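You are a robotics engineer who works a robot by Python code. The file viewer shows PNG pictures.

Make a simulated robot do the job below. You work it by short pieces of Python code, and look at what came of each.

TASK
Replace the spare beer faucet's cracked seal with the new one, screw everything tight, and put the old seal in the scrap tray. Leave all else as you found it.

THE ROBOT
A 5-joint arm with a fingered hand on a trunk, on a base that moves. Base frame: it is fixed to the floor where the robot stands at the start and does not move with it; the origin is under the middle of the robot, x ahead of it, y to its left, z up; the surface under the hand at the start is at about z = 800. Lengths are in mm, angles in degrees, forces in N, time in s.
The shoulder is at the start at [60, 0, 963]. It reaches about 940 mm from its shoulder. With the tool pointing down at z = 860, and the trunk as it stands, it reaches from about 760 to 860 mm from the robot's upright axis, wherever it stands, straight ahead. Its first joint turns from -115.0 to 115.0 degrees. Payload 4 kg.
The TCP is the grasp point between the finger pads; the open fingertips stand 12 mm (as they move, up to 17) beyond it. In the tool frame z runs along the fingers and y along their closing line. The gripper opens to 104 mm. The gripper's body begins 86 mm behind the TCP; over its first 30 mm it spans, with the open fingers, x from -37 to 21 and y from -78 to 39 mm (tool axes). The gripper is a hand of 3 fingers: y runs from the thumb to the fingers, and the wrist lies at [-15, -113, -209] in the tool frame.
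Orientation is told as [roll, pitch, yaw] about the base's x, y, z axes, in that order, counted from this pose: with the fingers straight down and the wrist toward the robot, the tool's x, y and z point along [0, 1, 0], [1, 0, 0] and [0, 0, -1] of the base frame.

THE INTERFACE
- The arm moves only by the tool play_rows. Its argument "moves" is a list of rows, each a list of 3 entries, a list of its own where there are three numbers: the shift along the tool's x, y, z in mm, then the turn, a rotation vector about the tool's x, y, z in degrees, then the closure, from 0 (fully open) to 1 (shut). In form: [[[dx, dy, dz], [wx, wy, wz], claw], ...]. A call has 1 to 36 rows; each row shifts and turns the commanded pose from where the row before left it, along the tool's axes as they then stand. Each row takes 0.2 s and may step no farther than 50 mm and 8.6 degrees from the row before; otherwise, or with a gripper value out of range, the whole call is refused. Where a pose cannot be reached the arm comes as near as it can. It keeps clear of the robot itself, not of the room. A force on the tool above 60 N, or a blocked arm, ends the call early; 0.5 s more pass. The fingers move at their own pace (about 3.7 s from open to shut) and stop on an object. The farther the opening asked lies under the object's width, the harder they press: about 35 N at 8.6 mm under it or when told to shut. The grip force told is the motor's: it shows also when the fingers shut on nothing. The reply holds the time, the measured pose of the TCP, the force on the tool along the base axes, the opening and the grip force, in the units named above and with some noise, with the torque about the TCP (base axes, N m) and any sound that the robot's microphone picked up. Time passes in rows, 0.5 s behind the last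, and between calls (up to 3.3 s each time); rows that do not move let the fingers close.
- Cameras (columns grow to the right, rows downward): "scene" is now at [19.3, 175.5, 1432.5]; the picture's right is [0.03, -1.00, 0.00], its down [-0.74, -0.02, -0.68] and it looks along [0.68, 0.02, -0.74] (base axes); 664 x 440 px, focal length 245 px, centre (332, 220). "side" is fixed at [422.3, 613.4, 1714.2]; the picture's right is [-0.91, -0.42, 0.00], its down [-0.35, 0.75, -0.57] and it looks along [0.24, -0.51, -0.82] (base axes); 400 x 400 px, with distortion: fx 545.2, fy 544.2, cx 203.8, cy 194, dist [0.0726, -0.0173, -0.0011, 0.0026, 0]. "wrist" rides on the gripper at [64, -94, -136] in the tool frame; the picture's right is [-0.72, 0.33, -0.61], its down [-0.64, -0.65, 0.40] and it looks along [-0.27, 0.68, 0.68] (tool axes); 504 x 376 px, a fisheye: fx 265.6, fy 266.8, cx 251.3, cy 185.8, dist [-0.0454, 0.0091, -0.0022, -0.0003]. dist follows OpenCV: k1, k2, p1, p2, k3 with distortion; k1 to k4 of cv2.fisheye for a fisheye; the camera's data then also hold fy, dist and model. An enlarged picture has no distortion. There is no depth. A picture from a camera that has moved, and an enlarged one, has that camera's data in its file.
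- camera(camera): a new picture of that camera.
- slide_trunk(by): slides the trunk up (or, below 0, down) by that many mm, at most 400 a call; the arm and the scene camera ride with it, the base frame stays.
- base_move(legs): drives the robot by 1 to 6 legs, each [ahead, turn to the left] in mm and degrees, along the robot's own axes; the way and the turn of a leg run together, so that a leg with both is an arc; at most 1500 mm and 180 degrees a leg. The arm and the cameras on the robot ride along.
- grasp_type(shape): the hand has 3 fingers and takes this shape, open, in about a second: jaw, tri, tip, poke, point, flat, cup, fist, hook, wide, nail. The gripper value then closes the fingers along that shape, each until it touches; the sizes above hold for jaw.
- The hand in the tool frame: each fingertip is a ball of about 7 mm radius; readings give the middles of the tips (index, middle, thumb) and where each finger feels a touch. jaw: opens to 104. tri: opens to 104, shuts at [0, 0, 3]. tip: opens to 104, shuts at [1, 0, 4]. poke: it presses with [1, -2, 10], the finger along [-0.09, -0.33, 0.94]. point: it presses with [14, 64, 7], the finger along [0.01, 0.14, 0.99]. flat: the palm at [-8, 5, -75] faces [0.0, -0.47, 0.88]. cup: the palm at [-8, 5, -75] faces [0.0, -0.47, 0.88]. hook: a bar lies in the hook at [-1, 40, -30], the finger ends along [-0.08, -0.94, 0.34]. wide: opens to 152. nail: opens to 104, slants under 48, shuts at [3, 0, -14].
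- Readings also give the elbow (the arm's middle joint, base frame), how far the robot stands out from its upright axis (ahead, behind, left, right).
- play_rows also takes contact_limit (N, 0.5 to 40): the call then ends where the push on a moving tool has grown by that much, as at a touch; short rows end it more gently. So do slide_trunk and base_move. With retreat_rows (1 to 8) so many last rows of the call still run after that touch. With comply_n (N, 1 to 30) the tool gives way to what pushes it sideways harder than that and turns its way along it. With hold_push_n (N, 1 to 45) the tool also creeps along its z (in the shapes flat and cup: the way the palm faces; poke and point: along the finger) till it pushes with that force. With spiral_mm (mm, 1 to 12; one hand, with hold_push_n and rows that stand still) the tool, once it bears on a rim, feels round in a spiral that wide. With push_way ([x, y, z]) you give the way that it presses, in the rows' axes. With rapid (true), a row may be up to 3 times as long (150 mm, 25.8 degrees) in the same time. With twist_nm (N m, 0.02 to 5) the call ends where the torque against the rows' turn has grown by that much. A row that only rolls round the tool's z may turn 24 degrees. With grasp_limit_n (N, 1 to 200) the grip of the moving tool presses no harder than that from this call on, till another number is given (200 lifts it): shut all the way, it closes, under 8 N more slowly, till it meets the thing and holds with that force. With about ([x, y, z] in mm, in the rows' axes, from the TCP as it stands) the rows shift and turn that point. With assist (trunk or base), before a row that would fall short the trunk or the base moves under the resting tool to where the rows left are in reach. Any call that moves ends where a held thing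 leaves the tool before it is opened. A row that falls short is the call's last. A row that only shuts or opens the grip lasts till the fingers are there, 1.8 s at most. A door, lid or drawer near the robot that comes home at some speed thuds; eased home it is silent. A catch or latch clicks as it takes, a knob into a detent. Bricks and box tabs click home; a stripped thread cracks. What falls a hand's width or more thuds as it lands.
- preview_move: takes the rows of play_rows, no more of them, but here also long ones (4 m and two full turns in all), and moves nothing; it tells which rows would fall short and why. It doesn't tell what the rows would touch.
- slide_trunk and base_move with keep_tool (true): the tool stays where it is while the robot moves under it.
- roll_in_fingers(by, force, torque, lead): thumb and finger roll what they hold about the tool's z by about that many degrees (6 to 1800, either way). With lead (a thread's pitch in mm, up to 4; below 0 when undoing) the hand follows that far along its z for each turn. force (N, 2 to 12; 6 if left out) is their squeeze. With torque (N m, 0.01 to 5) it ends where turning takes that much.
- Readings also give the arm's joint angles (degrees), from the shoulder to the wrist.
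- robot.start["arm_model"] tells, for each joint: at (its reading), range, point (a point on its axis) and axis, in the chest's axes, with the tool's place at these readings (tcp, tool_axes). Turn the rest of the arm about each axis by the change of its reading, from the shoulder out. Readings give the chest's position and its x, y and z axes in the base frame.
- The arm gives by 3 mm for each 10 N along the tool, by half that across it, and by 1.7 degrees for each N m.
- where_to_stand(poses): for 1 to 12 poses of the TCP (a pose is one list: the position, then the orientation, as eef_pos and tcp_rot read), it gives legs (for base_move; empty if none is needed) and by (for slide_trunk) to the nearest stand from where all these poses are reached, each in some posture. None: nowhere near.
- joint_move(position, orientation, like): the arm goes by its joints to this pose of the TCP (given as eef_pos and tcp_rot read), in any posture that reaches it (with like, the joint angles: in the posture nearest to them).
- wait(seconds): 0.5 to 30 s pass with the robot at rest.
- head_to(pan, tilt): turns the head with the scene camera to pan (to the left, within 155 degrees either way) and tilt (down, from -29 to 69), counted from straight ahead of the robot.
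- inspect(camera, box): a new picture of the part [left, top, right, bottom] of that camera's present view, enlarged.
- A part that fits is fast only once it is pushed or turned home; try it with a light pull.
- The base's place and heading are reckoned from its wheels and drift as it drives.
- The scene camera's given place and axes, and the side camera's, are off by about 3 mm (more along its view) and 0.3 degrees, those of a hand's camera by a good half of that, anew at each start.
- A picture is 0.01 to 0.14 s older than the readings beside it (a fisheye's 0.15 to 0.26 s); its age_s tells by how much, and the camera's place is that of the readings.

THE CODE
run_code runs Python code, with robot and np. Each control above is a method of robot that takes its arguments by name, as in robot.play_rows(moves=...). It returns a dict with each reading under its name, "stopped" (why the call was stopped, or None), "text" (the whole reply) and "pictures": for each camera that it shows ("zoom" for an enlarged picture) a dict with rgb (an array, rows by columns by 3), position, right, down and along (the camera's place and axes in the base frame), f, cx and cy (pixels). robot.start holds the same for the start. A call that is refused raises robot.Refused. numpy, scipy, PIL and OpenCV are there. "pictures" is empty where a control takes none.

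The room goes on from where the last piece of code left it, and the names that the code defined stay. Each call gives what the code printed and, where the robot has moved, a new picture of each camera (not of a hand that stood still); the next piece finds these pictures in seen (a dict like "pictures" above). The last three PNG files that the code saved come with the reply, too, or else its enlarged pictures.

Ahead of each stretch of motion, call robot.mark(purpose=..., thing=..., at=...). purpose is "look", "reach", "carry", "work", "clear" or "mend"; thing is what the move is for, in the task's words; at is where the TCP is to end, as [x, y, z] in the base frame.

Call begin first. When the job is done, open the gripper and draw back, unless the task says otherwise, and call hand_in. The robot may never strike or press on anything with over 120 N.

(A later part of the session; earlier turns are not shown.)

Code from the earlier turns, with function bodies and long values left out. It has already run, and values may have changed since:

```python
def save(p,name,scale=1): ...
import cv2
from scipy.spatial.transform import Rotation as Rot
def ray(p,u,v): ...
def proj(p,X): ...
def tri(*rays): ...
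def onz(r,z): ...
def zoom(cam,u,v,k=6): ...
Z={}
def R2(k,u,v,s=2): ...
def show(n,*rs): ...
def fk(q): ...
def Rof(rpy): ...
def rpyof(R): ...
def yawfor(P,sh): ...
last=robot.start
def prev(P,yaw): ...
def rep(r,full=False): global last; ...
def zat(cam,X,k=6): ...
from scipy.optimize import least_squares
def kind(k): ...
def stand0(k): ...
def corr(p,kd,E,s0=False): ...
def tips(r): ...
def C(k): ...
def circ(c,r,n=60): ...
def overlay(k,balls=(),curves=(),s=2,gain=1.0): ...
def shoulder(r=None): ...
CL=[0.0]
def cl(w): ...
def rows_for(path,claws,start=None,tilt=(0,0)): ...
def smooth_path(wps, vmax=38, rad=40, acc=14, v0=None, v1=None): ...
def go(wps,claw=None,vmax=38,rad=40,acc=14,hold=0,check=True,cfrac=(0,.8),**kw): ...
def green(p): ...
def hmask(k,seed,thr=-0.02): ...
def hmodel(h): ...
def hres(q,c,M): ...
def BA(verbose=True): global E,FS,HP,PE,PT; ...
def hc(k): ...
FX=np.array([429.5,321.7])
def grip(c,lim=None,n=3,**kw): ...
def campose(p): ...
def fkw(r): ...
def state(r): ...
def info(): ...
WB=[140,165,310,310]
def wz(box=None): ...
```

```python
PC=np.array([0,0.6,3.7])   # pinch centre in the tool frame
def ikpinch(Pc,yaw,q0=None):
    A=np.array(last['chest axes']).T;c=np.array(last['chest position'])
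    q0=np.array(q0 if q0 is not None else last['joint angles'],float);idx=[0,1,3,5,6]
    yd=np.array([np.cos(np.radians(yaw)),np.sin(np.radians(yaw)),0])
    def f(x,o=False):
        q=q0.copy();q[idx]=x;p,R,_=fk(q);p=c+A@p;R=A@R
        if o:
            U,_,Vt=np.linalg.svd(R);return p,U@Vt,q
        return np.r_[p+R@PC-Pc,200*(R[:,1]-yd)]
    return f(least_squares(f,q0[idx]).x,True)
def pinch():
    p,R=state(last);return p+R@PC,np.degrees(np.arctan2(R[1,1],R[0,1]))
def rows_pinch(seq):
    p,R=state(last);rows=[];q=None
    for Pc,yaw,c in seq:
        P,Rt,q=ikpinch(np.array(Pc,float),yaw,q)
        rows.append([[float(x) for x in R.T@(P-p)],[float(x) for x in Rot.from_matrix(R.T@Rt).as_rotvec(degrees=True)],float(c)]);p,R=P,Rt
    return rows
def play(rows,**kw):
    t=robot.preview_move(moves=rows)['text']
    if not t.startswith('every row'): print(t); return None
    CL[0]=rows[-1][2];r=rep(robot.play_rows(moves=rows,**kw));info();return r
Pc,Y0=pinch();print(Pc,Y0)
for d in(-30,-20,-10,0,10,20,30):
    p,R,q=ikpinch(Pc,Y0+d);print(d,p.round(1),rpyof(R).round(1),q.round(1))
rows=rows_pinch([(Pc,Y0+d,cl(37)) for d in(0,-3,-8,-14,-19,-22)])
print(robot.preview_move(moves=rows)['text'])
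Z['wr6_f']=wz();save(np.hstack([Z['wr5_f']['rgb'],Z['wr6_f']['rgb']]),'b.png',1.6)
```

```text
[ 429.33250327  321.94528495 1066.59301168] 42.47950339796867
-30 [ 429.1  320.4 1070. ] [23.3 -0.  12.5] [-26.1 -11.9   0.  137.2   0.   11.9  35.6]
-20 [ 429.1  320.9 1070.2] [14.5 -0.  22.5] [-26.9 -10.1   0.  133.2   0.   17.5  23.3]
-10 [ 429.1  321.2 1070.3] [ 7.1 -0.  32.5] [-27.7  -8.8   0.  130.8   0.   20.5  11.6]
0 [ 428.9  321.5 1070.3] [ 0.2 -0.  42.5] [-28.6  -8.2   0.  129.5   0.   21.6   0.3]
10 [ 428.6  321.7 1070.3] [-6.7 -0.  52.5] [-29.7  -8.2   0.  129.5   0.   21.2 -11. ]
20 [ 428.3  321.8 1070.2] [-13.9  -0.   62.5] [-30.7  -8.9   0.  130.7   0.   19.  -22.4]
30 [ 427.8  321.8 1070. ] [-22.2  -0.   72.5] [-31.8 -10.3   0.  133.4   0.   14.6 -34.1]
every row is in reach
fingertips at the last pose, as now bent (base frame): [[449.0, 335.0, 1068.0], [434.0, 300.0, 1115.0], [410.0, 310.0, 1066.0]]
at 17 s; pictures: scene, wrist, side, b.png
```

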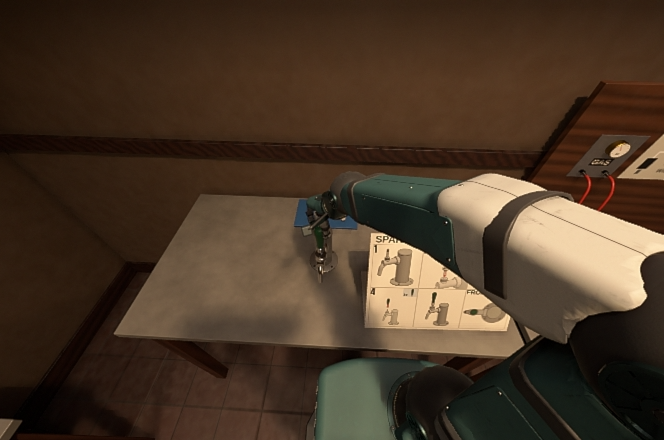

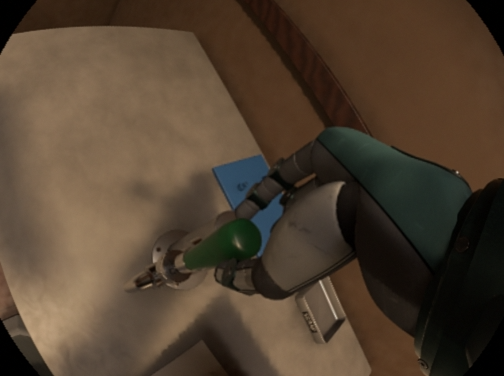

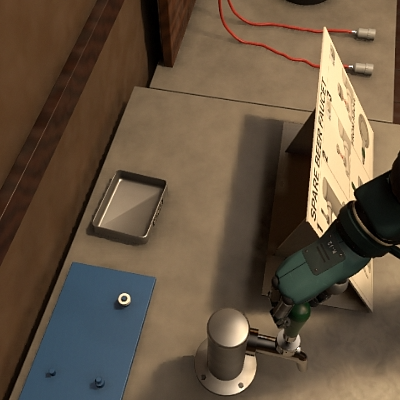

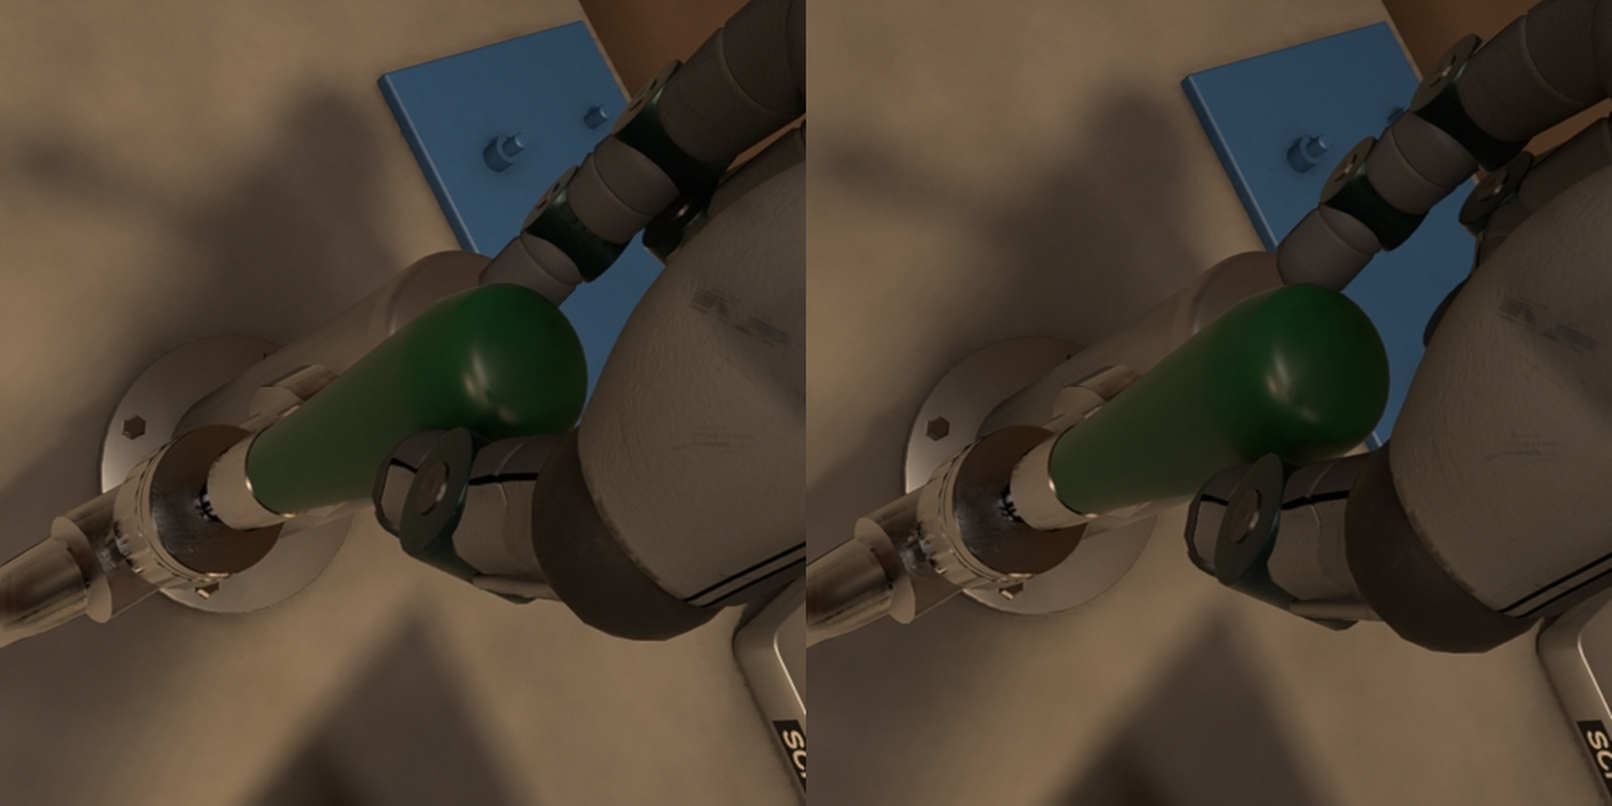

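```python
robot.mark(purpose='work',thing='faucet handle',at=[429,321.5,1070.3])
PH=Pc.copy()
play(rows_pinch([(PH,Y0+d,cl(36)) for d in(-1,-5,-11,-17,-22,-25)]))
grip(1.0,28,n=3);info()
play(rows_pinch([(PH,Y0+d,1.0) for d in(-23.5,-21,-18.5,-17)]))
```

```text
time: 18.6 | eef_pos: [428.6, 321.6, 1071.8] | tcp_rot: [18.8, 0.0, 17.4] | ft_force: [0.0, -0.1, -0.5] | wrist_torque: [-0.03, 0.01, -0.01] | grip_width: 31.8 | finger_force: 0.0 | fingertips: [[-0.7, 25.2, 3.4], [-8.5, -2.6, -48.3], [0.4, -25.8, 4.3]] | joints allow a turn about the tool's z of: [0.0, 0.0]
  fused [ 428.   320.3 1071.2] [18.73  0.16 17.39] force in tool [-0.25 -0.03  0.44] chest [68.2, 7.4, 1091.5]
time: 20.1 | eef_pos: [429.0, 319.9, 1070.7] | tcp_rot: [18.8, 0.2, 17.2] | ft_force: [-0.2, -0.2, -0.4] | mean force: [0.05, -0.26, 0.1] | wrist_torque: [0.02, -0.06, -0.08] | grip_width: 21.1 | finger_force: 28.3 | fingertips: [[1.8, 20.1, 4.0], [-7.5, -2.9, -54.7], [0.3, -16.8, 2.6]] | touch: [[1.0, 15.8, 4.8], -, [-0.2, -12.8, 3.9]] | joints allow a turn about the tool's z of: [0.0, 0.0]
  fused [ 428.5  319.5 1070.8] [18.67  0.14 17.37] force in tool [-0.22 -0.03 -0.18] chest [68.3, 7.5, 1091.5]
time: 21.3 | eef_pos: [430.7, 319.8, 1070.6] | tcp_rot: [12.2, -0.2, 25.4] | ft_force: [0.0, -2.5, 2.3] | wrist_torque: [0.03, -0.02, -0.17] | grip_width: 21.3 | finger_force: 27.8 | fingertips: [[1.1, 19.0, 4.3], [-8.1, -3.4, -58.8], [3.1, -17.4, 2.8]] | touch: [[0.9, 15.3, 5.0], -, [3.2, -13.9, 4.1]] | joints allow a turn about the tool's z of: [0.0, 0.0]
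  fused [ 430.1  319.4 1071.2] [12.15 -0.16 25.4 ] force in tool [-1.72 -1.07 -2.73] chest [68.2, 7.1, 1091.6]
at 21 s; pictures: scene, wrist, side
```

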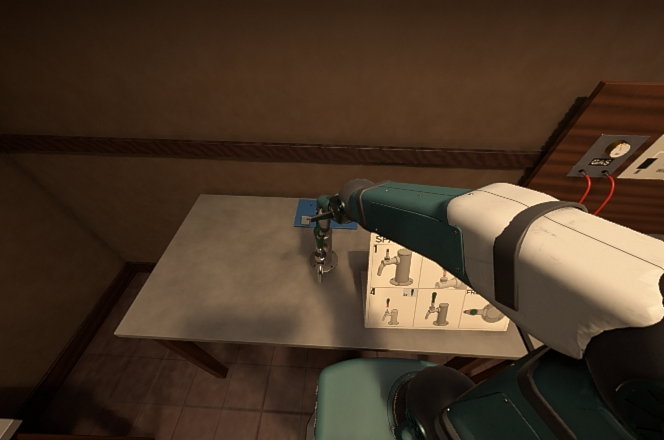

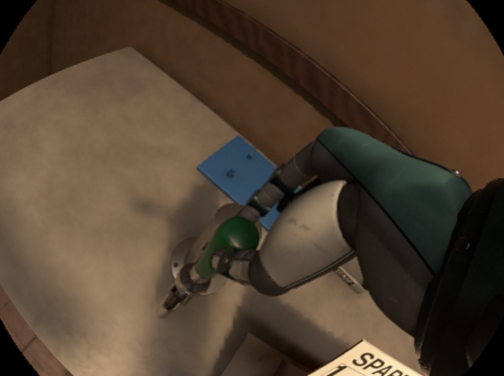

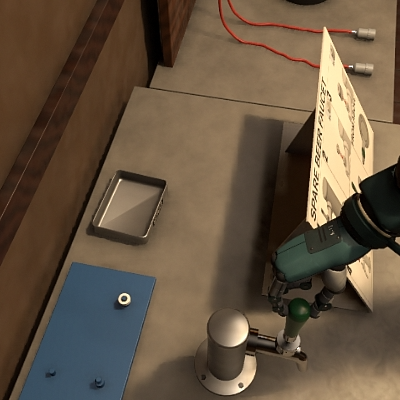

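```python
play(rows_pinch([(PH,Y0+d,1.0) for d in(-15,-12,-9,-6,-3,-1,0)]))
print(last['robot x, y, heading'],last['chest axes'])
```

```text
time: 22.9 | eef_pos: [429.6, 322.1, 1071.3] | tcp_rot: [0.4, -0.4, 42.1] | ft_force: [2.3, -5.7, 5.4] | wrist_torque: [0.08, 0.03, -0.24] | grip_width: 21.3 | finger_force: 27.8 | fingertips: [[0.6, 17.8, 3.7], [-8.2, -2.0, -58.7], [3.6, -17.0, 3.2]] | touch: [[-0.5, 15.2, 4.2], -, [3.0, -14.0, 4.7]] | joints allow a turn about the tool's z of: [0.0, 0.0]
  fused [ 428.5  321.4 1071.9] [ 0.53 -0.33 42.12] force in tool [-5.72 -2.09 -5.47] chest [67.8, 6.1, 1092.5]
[71.0, 8.2, 14.3] [[0.9701, 0.2428, 0.0002], [-0.2428, 0.9701, 0.0009], [0.0, -0.0009, 1.0]]
at 23 s; pictures: scene, wrist, side
```

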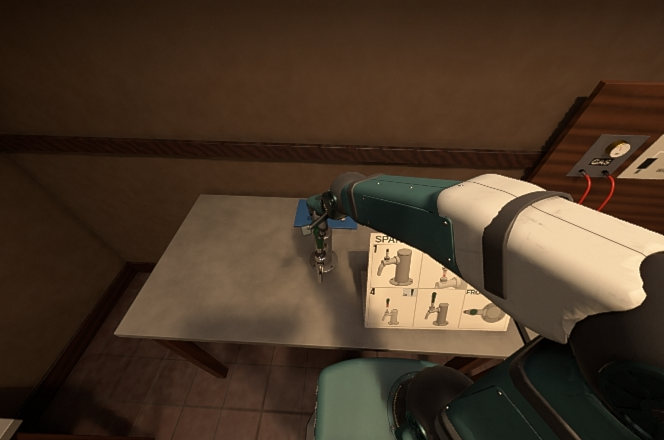

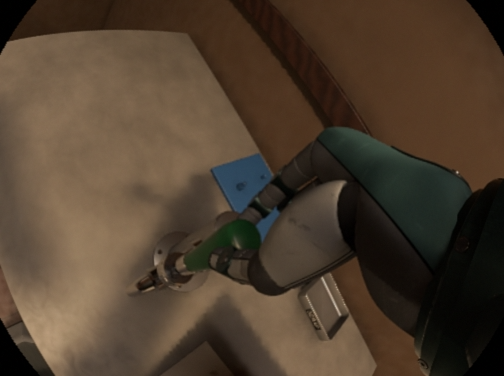

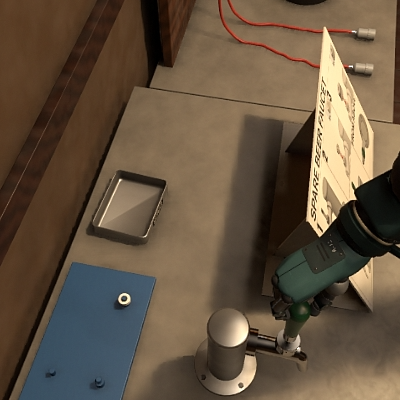

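```python
Z['wr7_f']=wz();Z['sc7_f']=zoom('scene',322,252,6);Z['si7_f']=zoom('side',292,333,5)
def g(im,gain=1.5): return (255*(im/255.)**(1/gain)).astype(np.uint8)
save(g(np.hstack([Z['sc4_f']['rgb'][:,200:450],Z['sc7_f']['rgb'][:,200:450]])),'a.png',2)
save(g(np.hstack([Z['wr4_f']['rgb'],Z['wr7_f']['rgb']])),'b.png',1.6)
save(g(np.hstack([Z['si4_f']['rgb'],Z['si7_f']['rgb']])),'c.png',2)
```

```text
at 23 s; pictures: a.png, b.png, c.png
```

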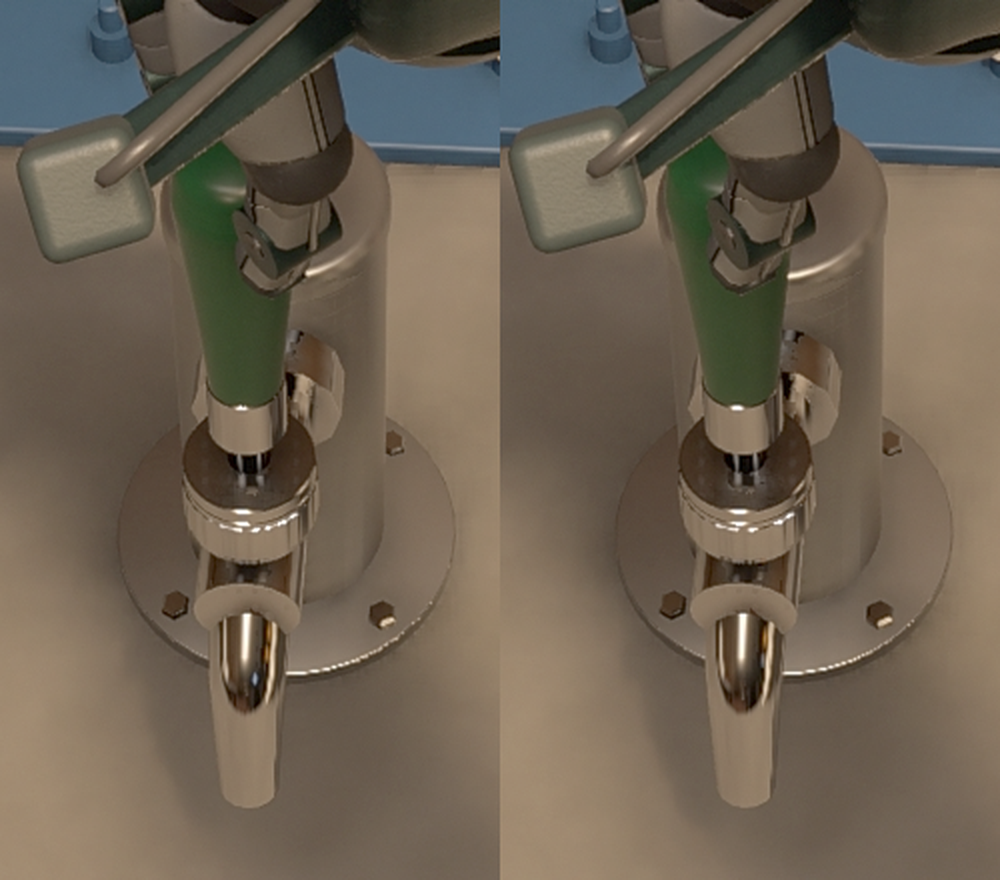

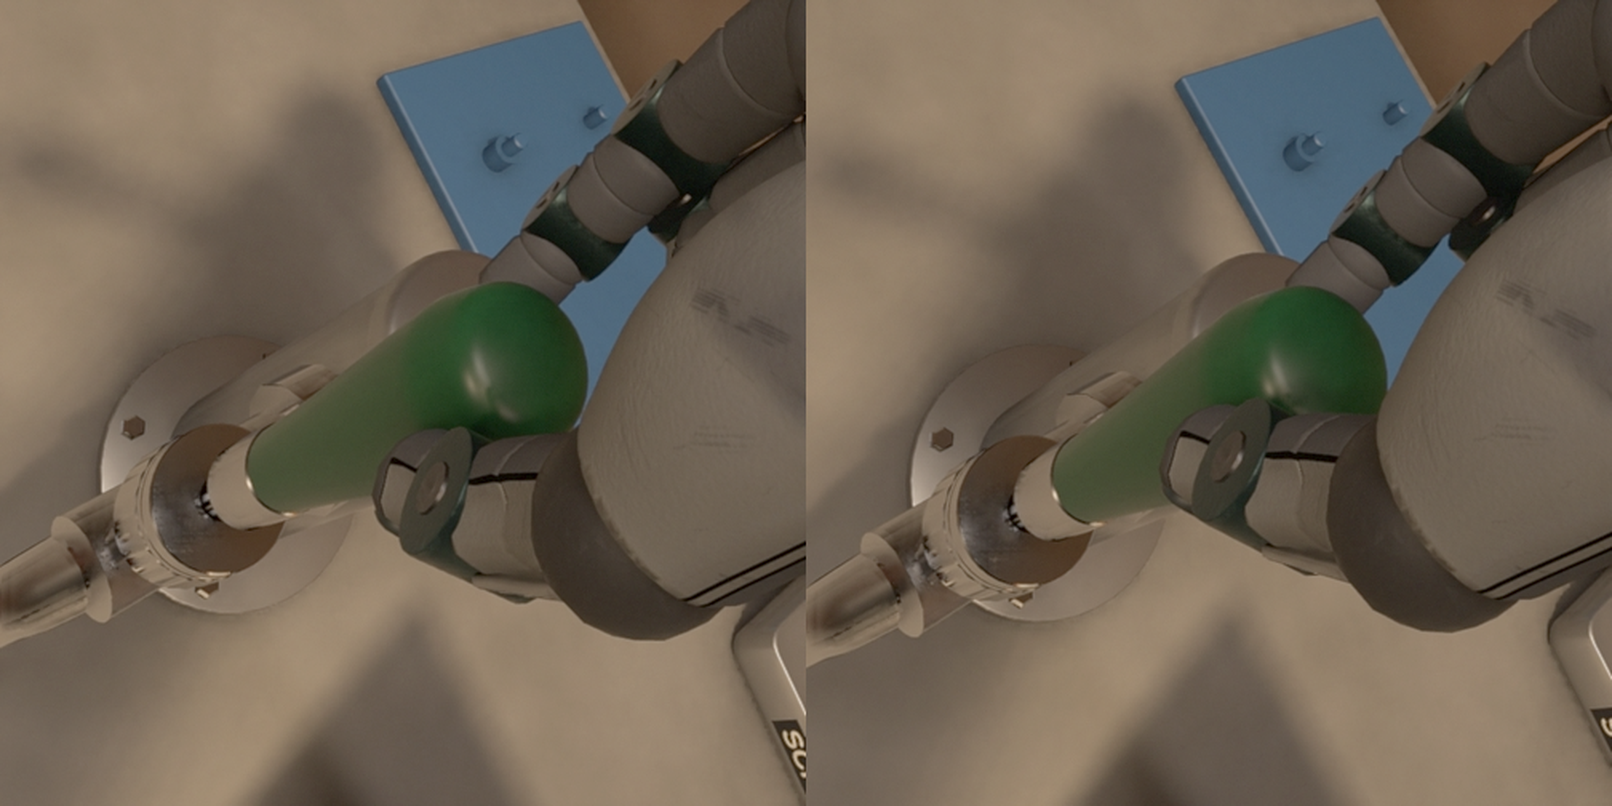

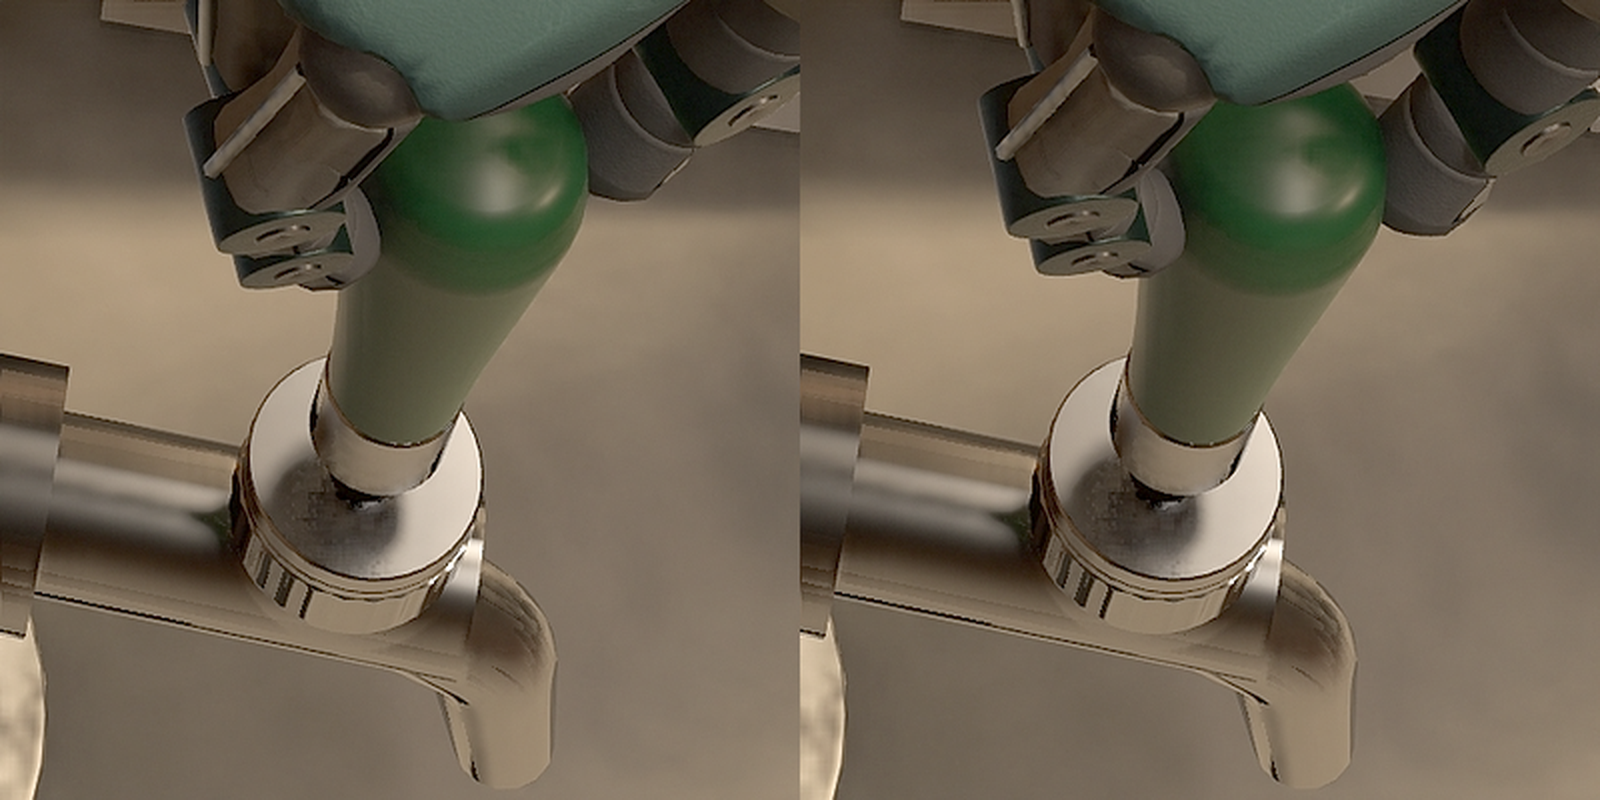

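```python
Pc,y=pinch();rel=np.array([0.35,-0.85,1.6])
ds=[2,5.5,10,14.5,19,23,25]
play(rows_pinch([(Pc+rel*min(1,(i+1)/2),y+d,1.0) for i,d in enumerate(ds)]))
```

```text
time: 24.7 | eef_pos: [426.2, 326.0, 1071.9] | tcp_rot: [-17.5, 0.1, 67.6] | ft_force: [2.0, -3.6, 2.0] | wrist_torque: [0.17, 0.11, -0.03] | grip_width: 20.0 | finger_force: 27.8 | fingertips: [[3.3, 15.2, 3.0], [-8.2, -2.0, -58.7], [-4.7, -20.9, 3.4]] | touch: [[1.8, 11.4, 3.4], -, [-4.4, -15.7, 4.6]] | joints allow a turn about the tool's z of: [0.0, 0.0]
  fused [ 425.6  324.4 1072.3] [-17.45   0.16  67.52] force in tool [-3.67 -2.57 -0.93] chest [67.9, 6.6, 1092.5]
at 25 s; pictures: scene, wrist, side
```

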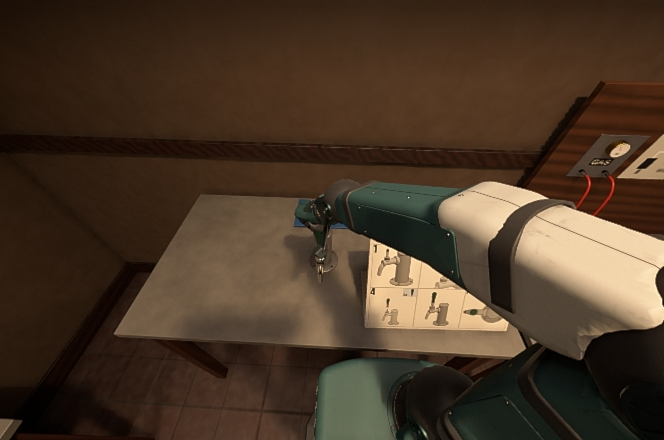

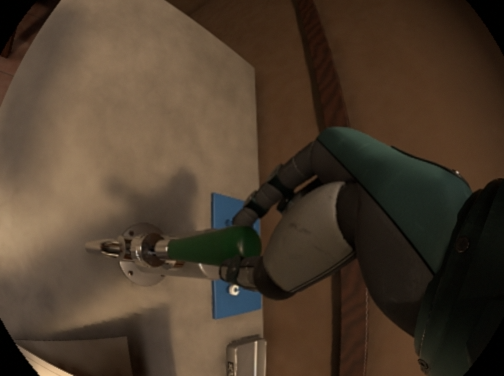

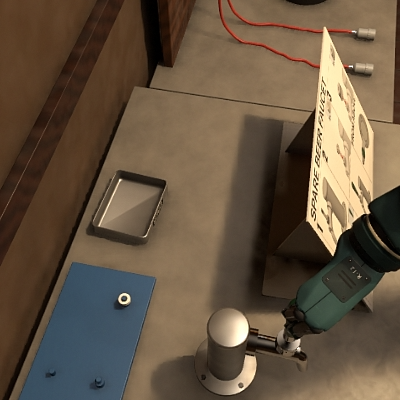

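```python
KEY='fingertips at the last pose, as now bent (base frame)'
def ptips(rows): return np.array(robot.preview_move(moves=rows)[KEY])
import time
def cmdpose(n=8):
    rng=np.random.default_rng(0);D=[]
    ft=np.array(last['fingertips'])
    for i in range(3):
        for s in(1,-1):
            d=np.zeros(3);d[i]=s*1500;D.append((d,np.zeros(3)))
    for i in range(n):
        w=np.zeros(3)
        if i%4: w[i%4-1]=179
        D.append((rng.uniform(-1,1,3),w))
    O=[ptips([[d.tolist(),w.tolist(),CL[0]]]) for d,w in D]
    p0,R0_=state(last)
    def f(x):
        R=R0_@Rot.from_rotvec(x[3:6]).as_matrix();t=x[6:].reshape(3,3)
        return np.concatenate([(x[:3]+(d+Rot.from_rotvec(w,degrees=True).apply(t))@R.T-o).ravel() for (d,w),o in zip(D,O)])
    s=least_squares(f,np.r_[p0,0,0,0,ft.ravel()])
    return s.x[:3],R0_@Rot.from_rotvec(s.x[3:6]).as_matrix(),s.x[6:].reshape(3,3),np.abs(s.fun).max()
t=time.time();p,R,ft,e=cmdpose();print(p.round(2),rpyof(R).round(2),ft.round(1),e,time.time()-t);info()
```

```text
[ 427.84  324.5  1070.72] [-17.6    0.45  67.66] [[  2.8  15.    3. ]
 [ -8.2  -1.9 -59. ]
 [ -5.  -19.9   3. ]] 0.590917308496671 6.460026264190674
  fused [ 425.6  324.4 1072.3] [-17.45   0.16  67.52] force in tool [-3.67 -2.57 -0.93] chest [67.9, 6.6, 1092.5]
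at 25 s; pictures: scene, wrist, side
```

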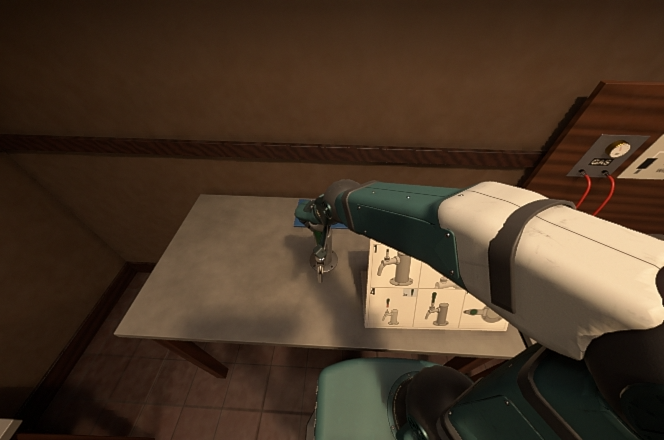

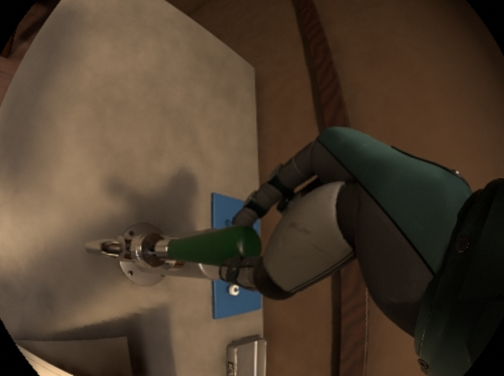

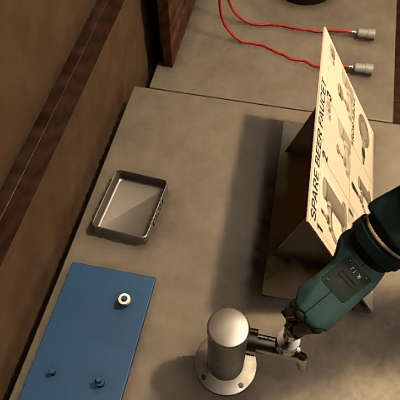

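```python
CMD=[p,R]
def sync():
    p,R,_,_=cmdpose();CMD[:]=[p,R];print('  cmd',p.round(2),rpyof(R).round(2))
def apply(rows):
    p,R=CMD
    for d,w,c in rows: p=p+R@np.array(d);R=R@Rot.from_rotvec(w,degrees=True).as_matrix()
    CMD[:]=[p,R]
CH0=np.array([69.1,8.15,1090.8]);A0=Rot.from_euler('z',14.04,degrees=True).as_matrix()
def shoulder(r=None): return (CH0+60*A0[:,0])[:2]
def ikpinch(Pc,yaw,q0=None):
    A=A0;c=CH0
    q0=np.array(q0 if q0 is not None else last['joint angles'],float);idx=[0,1,3,5,6]
    yd=np.array([np.cos(np.radians(yaw)),np.sin(np.radians(yaw)),0])
    def f(x,o=False):
        q=q0.copy();q[idx]=x;p,R,_=fk(q);p=c+A@p;R=A@R
        if o:
            U,_,Vt=np.linalg.svd(R);return p,U@Vt,q
        return np.r_[p+R@PC-Pc,200*(R[:,1]-yd)]
    return f(least_squares(f,q0[idx]).x,True)
def torows(poses):
    p,R=CMD;rows=[]
    for P,Rt,c in poses:
        rows.append([[float(x) for x in R.T@(P-p)],[float(x) for x in Rot.from_matrix(R.T@Rt).as_rotvec(degrees=True)],float(c)]);p,R=np.array(P,float),Rt
    return rows
def rows_pinch(seq):
    q=None;L=[]
    for Pc,yaw,c in seq:
        P,Rt,q=ikpinch(np.array(Pc,float),yaw,q);L.append((P,Rt,c))
    return torows(L)
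def Rup(P): return Rof([0,0,yawfor(P,shoulder())])
def still(c,n): return [[[0,0,0],[0,0,0],float(c)] for _ in range(n)]
def play(rows,check=True,**kw):
    if check:
        t=robot.preview_move(moves=rows)['text']
        if not t.startswith('every row'): raise RuntimeError(t)
    r=rep(robot.play_rows(moves=rows,**kw));CL[0]=rows[-1][2];apply(rows);info()
    if r['stopped'] or any(k in kw for k in('hold_push_n','comply_n')): sync()
    return r
def gorows(wps,claw=None,vmax=38,rad=40,acc=14,hold=0,cfrac=(0,.8)):
    path=smooth_path([CMD[0]]+list(wps),vmax,rad,acc)
    n=len(path);c1=CL[0] if claw is None else claw
    t=np.clip((np.arange(1,n+1)/n-cfrac[0])/(cfrac[1]-cfrac[0]),0,1)
    return torows([(P,Rup(P),c) for P,c in zip(path,CL[0]+(c1-CL[0])*t)])+still(c1,hold)
def go(wps,claw=None,vmax=38,rad=40,acc=14,hold=0,cfrac=(0,.8),**kw):
    return play(gorows(wps,claw,vmax,rad,acc,hold,cfrac),**kw)
def grip(c,lim=None,n=3,**kw):
    if lim: kw['grasp_limit_n']=lim
    return play(still(c,n),check=False,**kw)
FX=np.array([429.1,321.7]);Y0=yawfor(FX,shoulder());print(Y0)
def pcof(z): return np.r_[FX,z]+Rup(FX)@PC
PH=pcof(1070.3)
play(still(cl(37),1)+rows_pinch([(PH,Y0+d,cl(37)) for d in(22,17,11.5,6,2,0)])+still(cl(37),1),grasp_limit_n=12)
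```

```text
42.709669594737015
time: 27.5 | eef_pos: [428.5, 321.5, 1069.6] | tcp_rot: [-0.1, 0.0, 42.8] | ft_force: [0.0, 0.4, 0.5] | wrist_torque: [0.01, -0.02, -0.02] | grip_width: 39.6 | finger_force: 0.0 | fingertips: [[-0.4, 25.0, 4.0], [-8.3, -3.4, -48.2], [-0.5, -27.4, 3.0]] | joints allow a turn about the tool's z of: [0.0, 0.0]
  fused [ 427.5  322.2 1069.9] [-0.12 -0.   42.91] force in tool [ 0.29  0.27 -0.5 ] chest [67.8, 9.3, 1091.4]
at 27 s; pictures: scene, wrist, side
```

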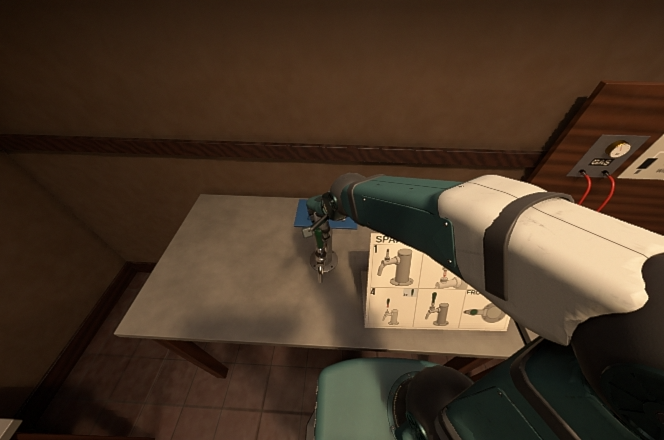

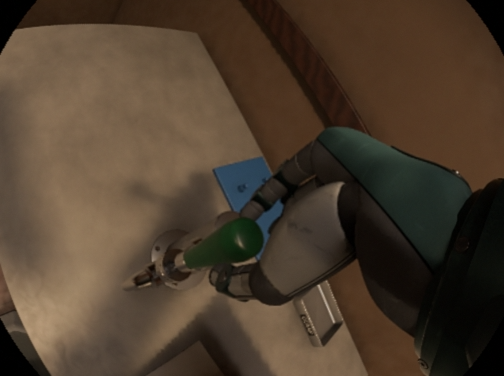

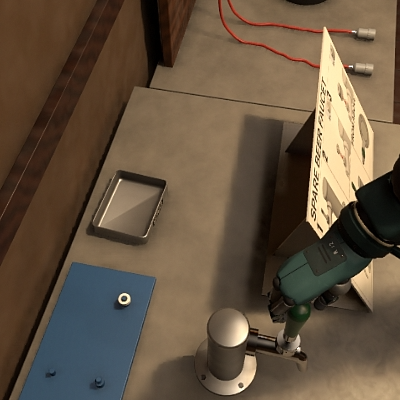

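```python
robot.mark(purpose='work',thing='faucet handle',at=[*FX,1072])
r=rep(robot.roll_in_fingers(by=-360,force=6,lead=-1.5));info()
if r.get('strokes',1)==0:
    r=rep(robot.roll_in_fingers(by=-360,force=6));info()
def shift(a,b,box,m=12):
    x0,y0,x1,y1=box
    A=cv2.resize(a['rgb'][y0:y1,x0:x1],None,fx=4,fy=4,interpolation=cv2.INTER_CUBIC)
    Bp=cv2.copyMakeBorder(b['rgb'],m,m,m,m,cv2.BORDER_REPLICATE)
    B=cv2.resize(Bp[y0:y1+2*m,x0:x1+2*m],None,fx=4,fy=4,interpolation=cv2.INTER_CUBIC)
    c=cv2.matchTemplate(B,A,cv2.TM_CCOEFF_NORMED);y,x=np.unravel_index(c.argmax(),c.shape)
    return np.array([x/4-m,y/4-m]),float(c.max())
def look3(tag):
    Z['wr%s_f'%tag]=wz();Z['sc%s_f'%tag]=zoom('scene',322,252,6);Z['si%s_f'%tag]=zoom('side',292,333,5)
def hrise(tag,ref='4'):
    for cam,b1,b2,zz in(('sc',(306,190,342,210),(295,252,357,282),999),('si',(175,205,220,232),(135,275,225,318),999)):
        a=Z[cam+ref+'_f'];b=Z[cam+tag+'_f'];s1,c1=shift(a,b,b1,24);s2,c2=shift(a,b,b2)
        dz=(proj(a,[*FX,zz+1])-proj(a,[*FX,zz]))[0];d=s1-s2
        print(cam,'rise',round(d@dz/(dz@dz),2),'across px',round(np.cross(np.r_[dz,0],np.r_[d,0])[2]/np.linalg.norm(dz),2),round(c1,2),round(c2,2))
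look3('8');hrise('8')
save(g(np.hstack([Z['sc4_f']['rgb'][:400,200:450],Z['sc8_f']['rgb'][:400,200:450],Z['si8_f']['rgb']])),'a.png',2)
```

```text
time: 29.4 | eef_pos: [428.7, 321.8, 1069.5] | tcp_rot: [-0.1, 0.0, 42.8] | ft_force: [0.5, 1.0, -0.3] | mean force: [0.15, 0.58, 0.22] | wrist_torque: [-0.01, -0.02, 0.03] | grip_width: 27.2 | finger_force: 5.8 | fingertips: [[0.4, 20.1, 4.0], [-8.4, -2.6, -55.7], [0.1, -19.4, 2.4]] | touch: [[0.3, 16.7, 2.7], -, [-0.1, -14.4, 3.3]] | fingers rolled: 0.0 | strokes: 0 | stopped: the wrist has no room to roll
  fused [ 427.7  322.4 1069.8] [-6.000e-02  1.000e-02  4.283e+01] force in tool [ 0.32  0.5  -0.22] chest [68.0, 9.4, 1091.4]
time: 53.8 | eef_pos: [428.6, 321.5, 1069.5] | tcp_rot: [-0.2, 0.0, 42.8] | ft_force: [-0.7, -0.6, 0.5] | wrist_torque: [0.03, 0.02, -0.03] | grip_width: 35.9 | finger_force: 0.1 | fingertips: [[0.0, 26.2, 3.4], [-7.6, -2.7, -47.3], [-0.2, -23.2, 1.8]] | fingers rolled: -359.0 | strokes: 12
  fused [ 427.6  322.3 1069.8] [-0.06  0.   42.82] force in tool [ 0.04 -0.92 -0.5 ] chest [67.9, 9.4, 1091.4]
sc rise 2.6 across px 0.16 0.98 0.98
si rise 2.61 across px -0.0 0.96 1.0
at 54 s; pictures: scene, wrist, side, a.png
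```

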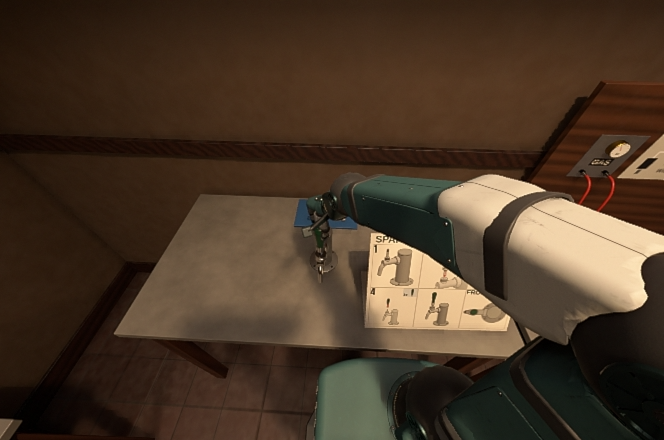

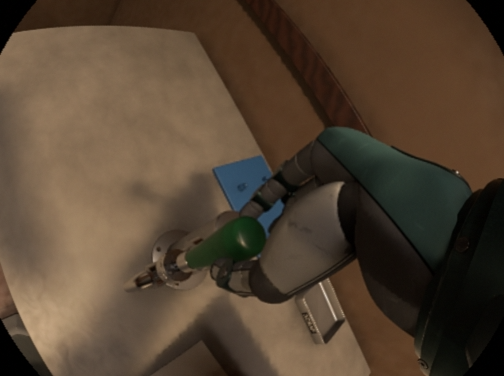

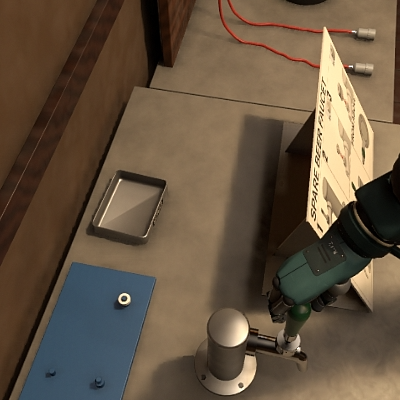

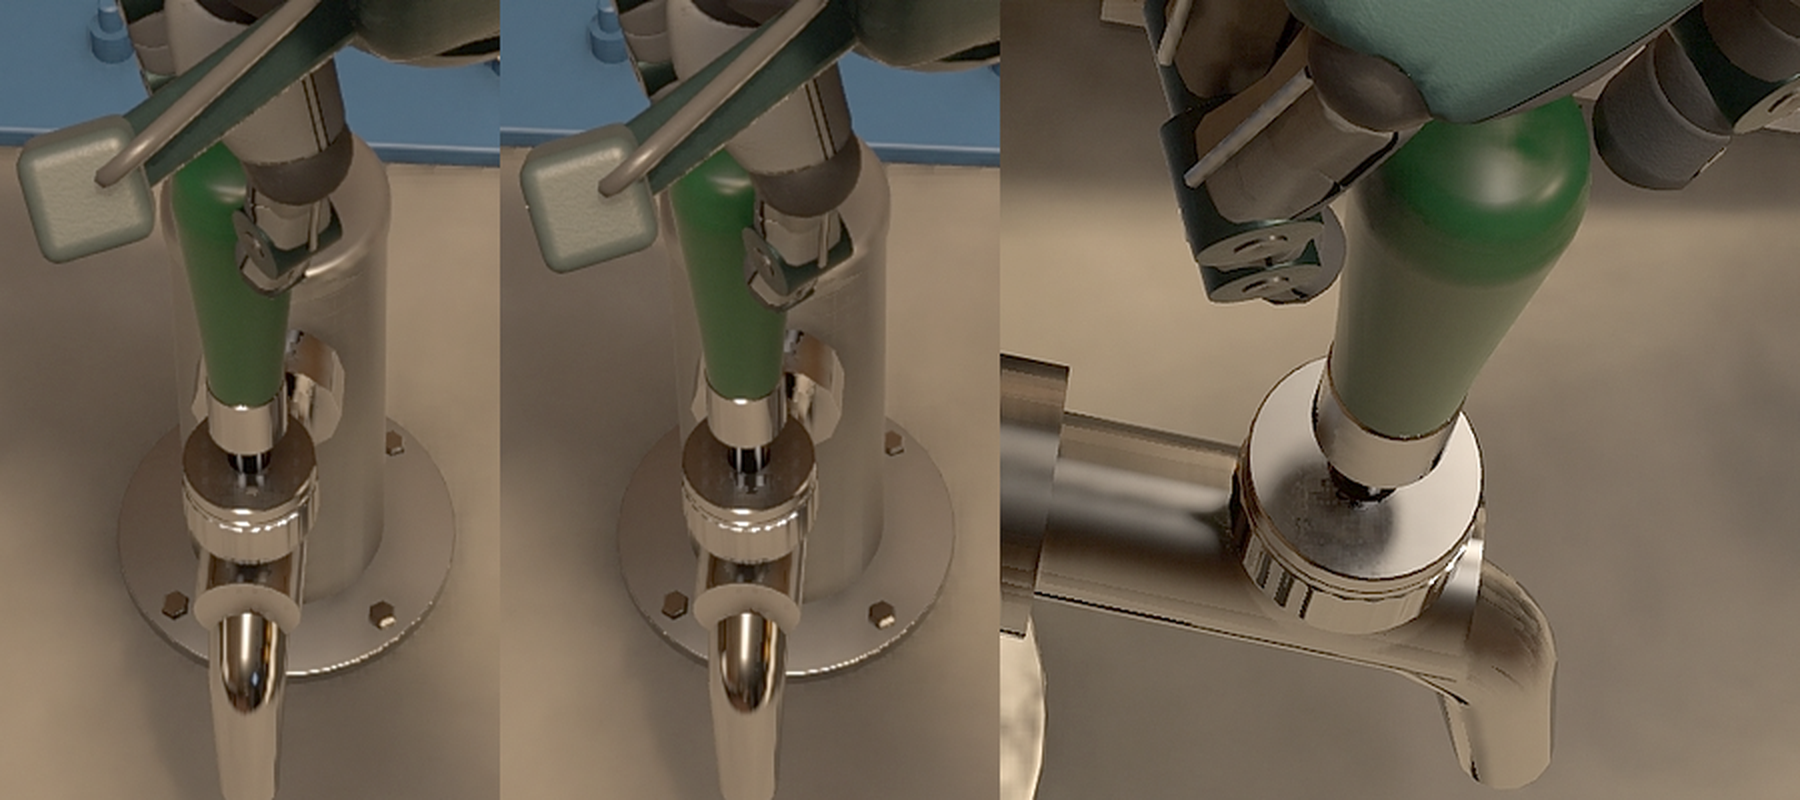

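```python
sync()
robot.mark(purpose='work',thing='faucet handle',at=[*FX,1075])
go([[FX[0]+.4,FX[1]+.1,1075]])
r=rep(robot.roll_in_fingers(by=-180,force=6));info()
look3('9');hrise('9')
print(shift(Z['si8_f'],Z['si9_f'],(262,95,298,150)),(proj(Z['si9_f'],[*FX,1066])-proj(Z['si9_f'],[*FX,1065])))
save(g(np.hstack([Z['sc9_f']['rgb'][:400,200:450],Z['si9_f']['rgb']])),'a.png',2)
```

```text
cmd [ 428.76  321.49 1070.01] [ 1.00e-02 -1.00e-02  4.27e+01]
time: 54.4 | eef_pos: [429.3, 321.1, 1076.4] | tcp_rot: [-0.2, 0.0, 42.8] | ft_force: [-0.4, -0.5, 0.0] | wrist_torque: [0.03, 0.04, 0.0] | grip_width: 36.5 | finger_force: 0.0 | fingertips: [[0.0, 26.2, 3.4], [-9.0, -4.9, -46.6], [0.8, -26.5, 3.2]] | joints allow a turn about the tool's z of: [0.0, 0.0]
  fused [ 428.8  322.3 1075.4] [-0.12  0.   42.81] force in tool [-0.09 -0.63  0.  ] chest [67.9, 9.3, 1091.4]
time: 71.4 | eef_pos: [429.4, 321.2, 1076.4] | tcp_rot: [-0.2, 0.0, 42.8] | ft_force: [-0.1, 0.6, -0.1] | mean force: [0.52, 0.68, 0.2] | wrist_torque: [0.01, 0.01, 0.01] | grip_width: 32.0 | finger_force: 0.0 | fingertips: [[-0.2, 24.6, 4.7], [-8.9, -4.0, -50.7], [0.0, -25.7, 3.4]] | fingers rolled: -178.0 | strokes: 7
  fused [ 428.9  322.3 1075.4] [-0.12  0.   42.8 ] force in tool [ 0.15  0.84 -0.2 ] chest [67.9, 9.3, 1091.4]
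sc rise 4.01 across px -0.25 0.98 0.98
si rise 3.72 across px -0.04 0.96 1.0
(array([ 0.5, -1.5]), 0.9966360926628113) [[ 0.55905414 -1.5599162 ]]
at 71 s; pictures: scene, wrist, side, a.png
```

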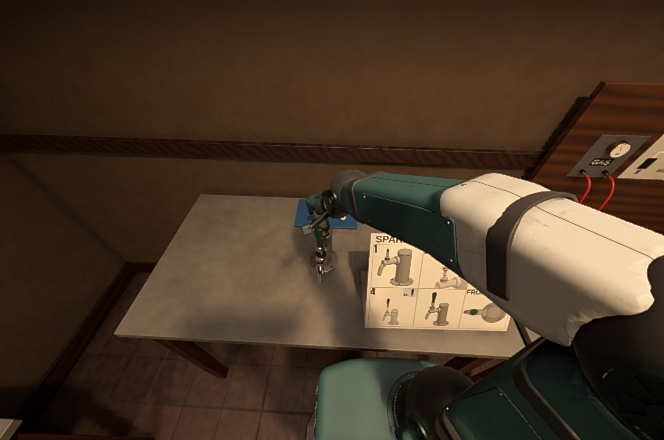

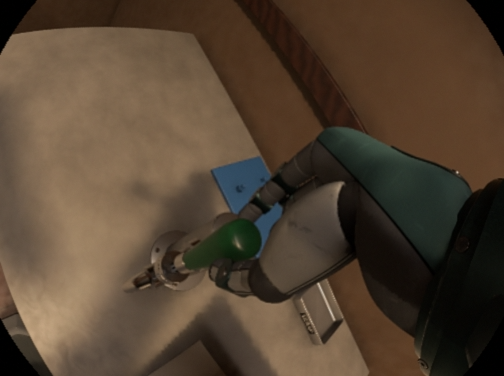

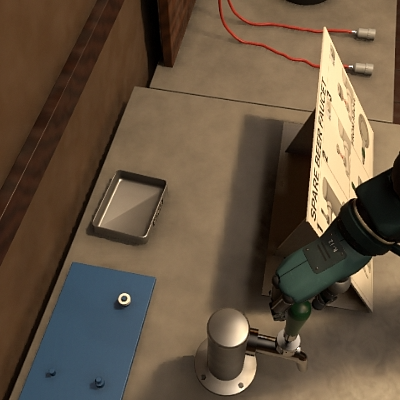

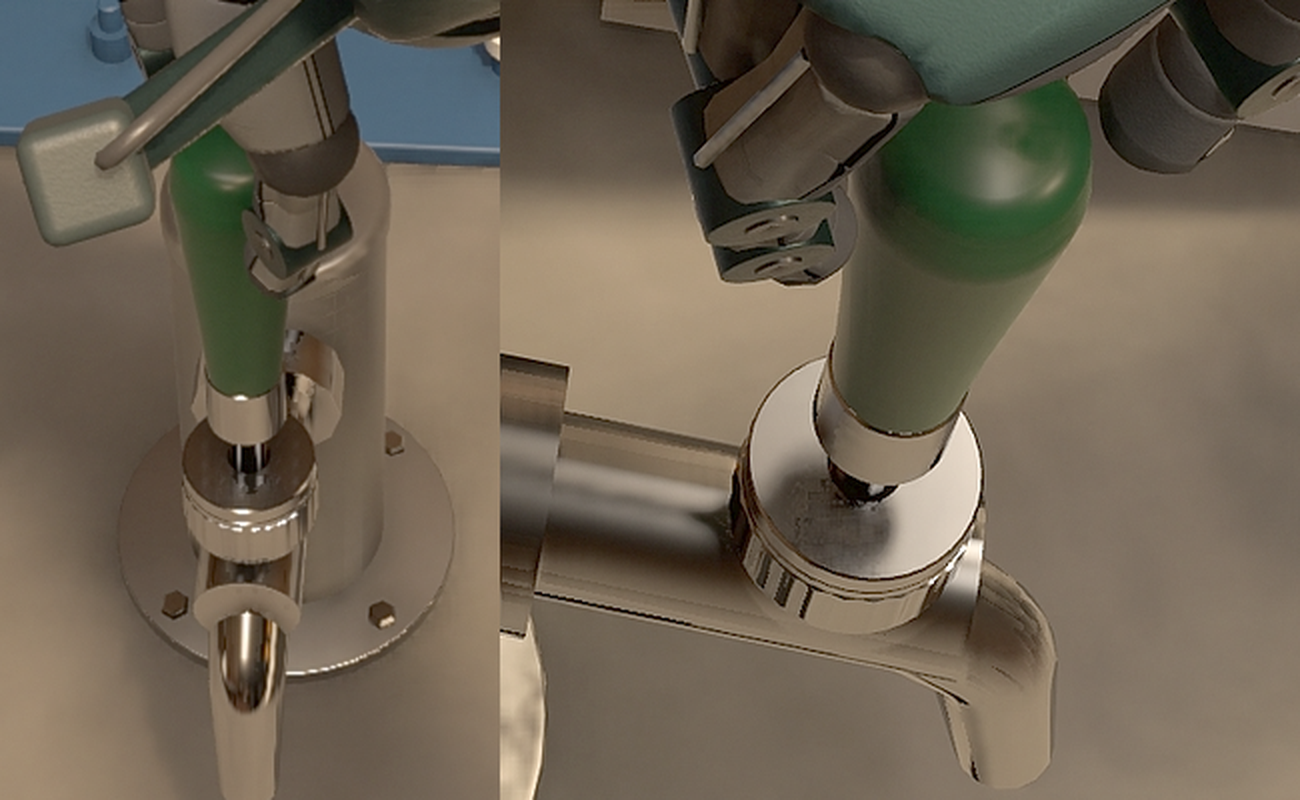

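```python
def hrise(tag,ref='4'):
    out=[]
    for cam,b1,b2,zz in(('sc',(306,190,342,210),(295,252,357,282),999),('si',(175,205,220,232),(135,275,225,318),999)):
        a=Z[cam+ref+'_f'];b=Z[cam+tag+'_f'];s1,c1=shift(a,b,b1,24);s2,c2=shift(a,b,b2)
        dz=(proj(a,[*FX,zz+1])-proj(a,[*FX,zz]))[0];d=s1-s2
        out.append(d@dz/(dz@dz))
        print('  ',cam,'rise',round(out[-1],2),'across px',round((dz[0]*d[1]-dz[1]*d[0])/np.linalg.norm(dz),2),round(c1,2),round(c2,2))
    return out
prevtag='9';h0=3.72
for i in range(10,13):
    r=rep(robot.roll_in_fingers(by=-180,force=6))
    look3(str(i));h=hrise(str(i))[1]
    s,_=shift(Z['si%s_f'%prevtag],Z['si%d_f'%i],(262,95,298,150));tilt=s-np.array([.56,-1.56])*(h-h0);print('   top off',tilt)
    prevtag=str(i)
    if h-h0<0.75 or np.linalg.norm(tilt)>1.0 or r['stopped']: break
    h0=h
save(g(np.hstack([Z['sc%d_f'%i]['rgb'][:400,200:450],Z['si%d_f'%i]['rgb'],Z['wr%d_f'%i]['rgb'][50:450,:400]])),'a.png',1.8)
```

```text
time: 90.2 | eef_pos: [429.5, 321.2, 1076.5] | tcp_rot: [-0.2, 0.0, 42.8] | ft_force: [-0.1, -0.1, 0.1] | mean force: [1.27, 0.99, 0.05] | wrist_torque: [0.01, -0.01, 0.03] | grip_width: 34.3 | finger_force: 0.0 | fingertips: [[0.7, 24.9, 4.5], [-7.8, -3.9, -51.3], [0.0, -25.7, 3.4]] | fingers rolled: -179.0 | strokes: 8
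   sc rise 5.01 across px -0.19 0.97 0.98
   si rise 5.06 across px 0.08 0.95 1.0
   top off [-0.25001572  0.58932951]
time: 107.1 | eef_pos: [429.5, 321.2, 1076.5] | tcp_rot: [-0.2, 0.0, 42.8] | ft_force: [-1.2, -0.3, 0.5] | mean force: [1.17, 0.42, -0.01] | wrist_torque: [0.01, 0.0, 0.03] | grip_width: 35.6 | finger_force: 0.0 | fingertips: [[0.7, 24.9, 4.5], [-8.9, -3.9, -51.9], [-1.7, -25.1, 1.5]] | fingers rolled: -179.0 | strokes: 7
   sc rise 6.41 across px -0.1 0.98 0.98
   si rise 6.17 across px 0.04 0.96 1.0
   top off [-0.37222569  0.48334299]
time: 122.1 | eef_pos: [429.5, 321.3, 1076.5] | tcp_rot: [-0.2, 0.0, 42.8] | ft_force: [0.5, -0.6, 0.4] | mean force: [0.14, 0.21, 0.03] | wrist_torque: [0.02, 0.0, 0.05] | grip_width: 33.5 | finger_force: 0.0 | fingertips: [[0.9, 23.7, 3.0], [-9.1, -2.7, -52.0], [1.3, -25.2, 4.1]] | fingers rolled: -181.0 | strokes: 6
   sc rise 7.02 across px -0.32 0.97 0.98
   si rise 6.2 across px -1.3 0.95 1.0
   top off [-1.7692745   0.05369326]
at 122 s; pictures: scene, wrist, side, a.png
```

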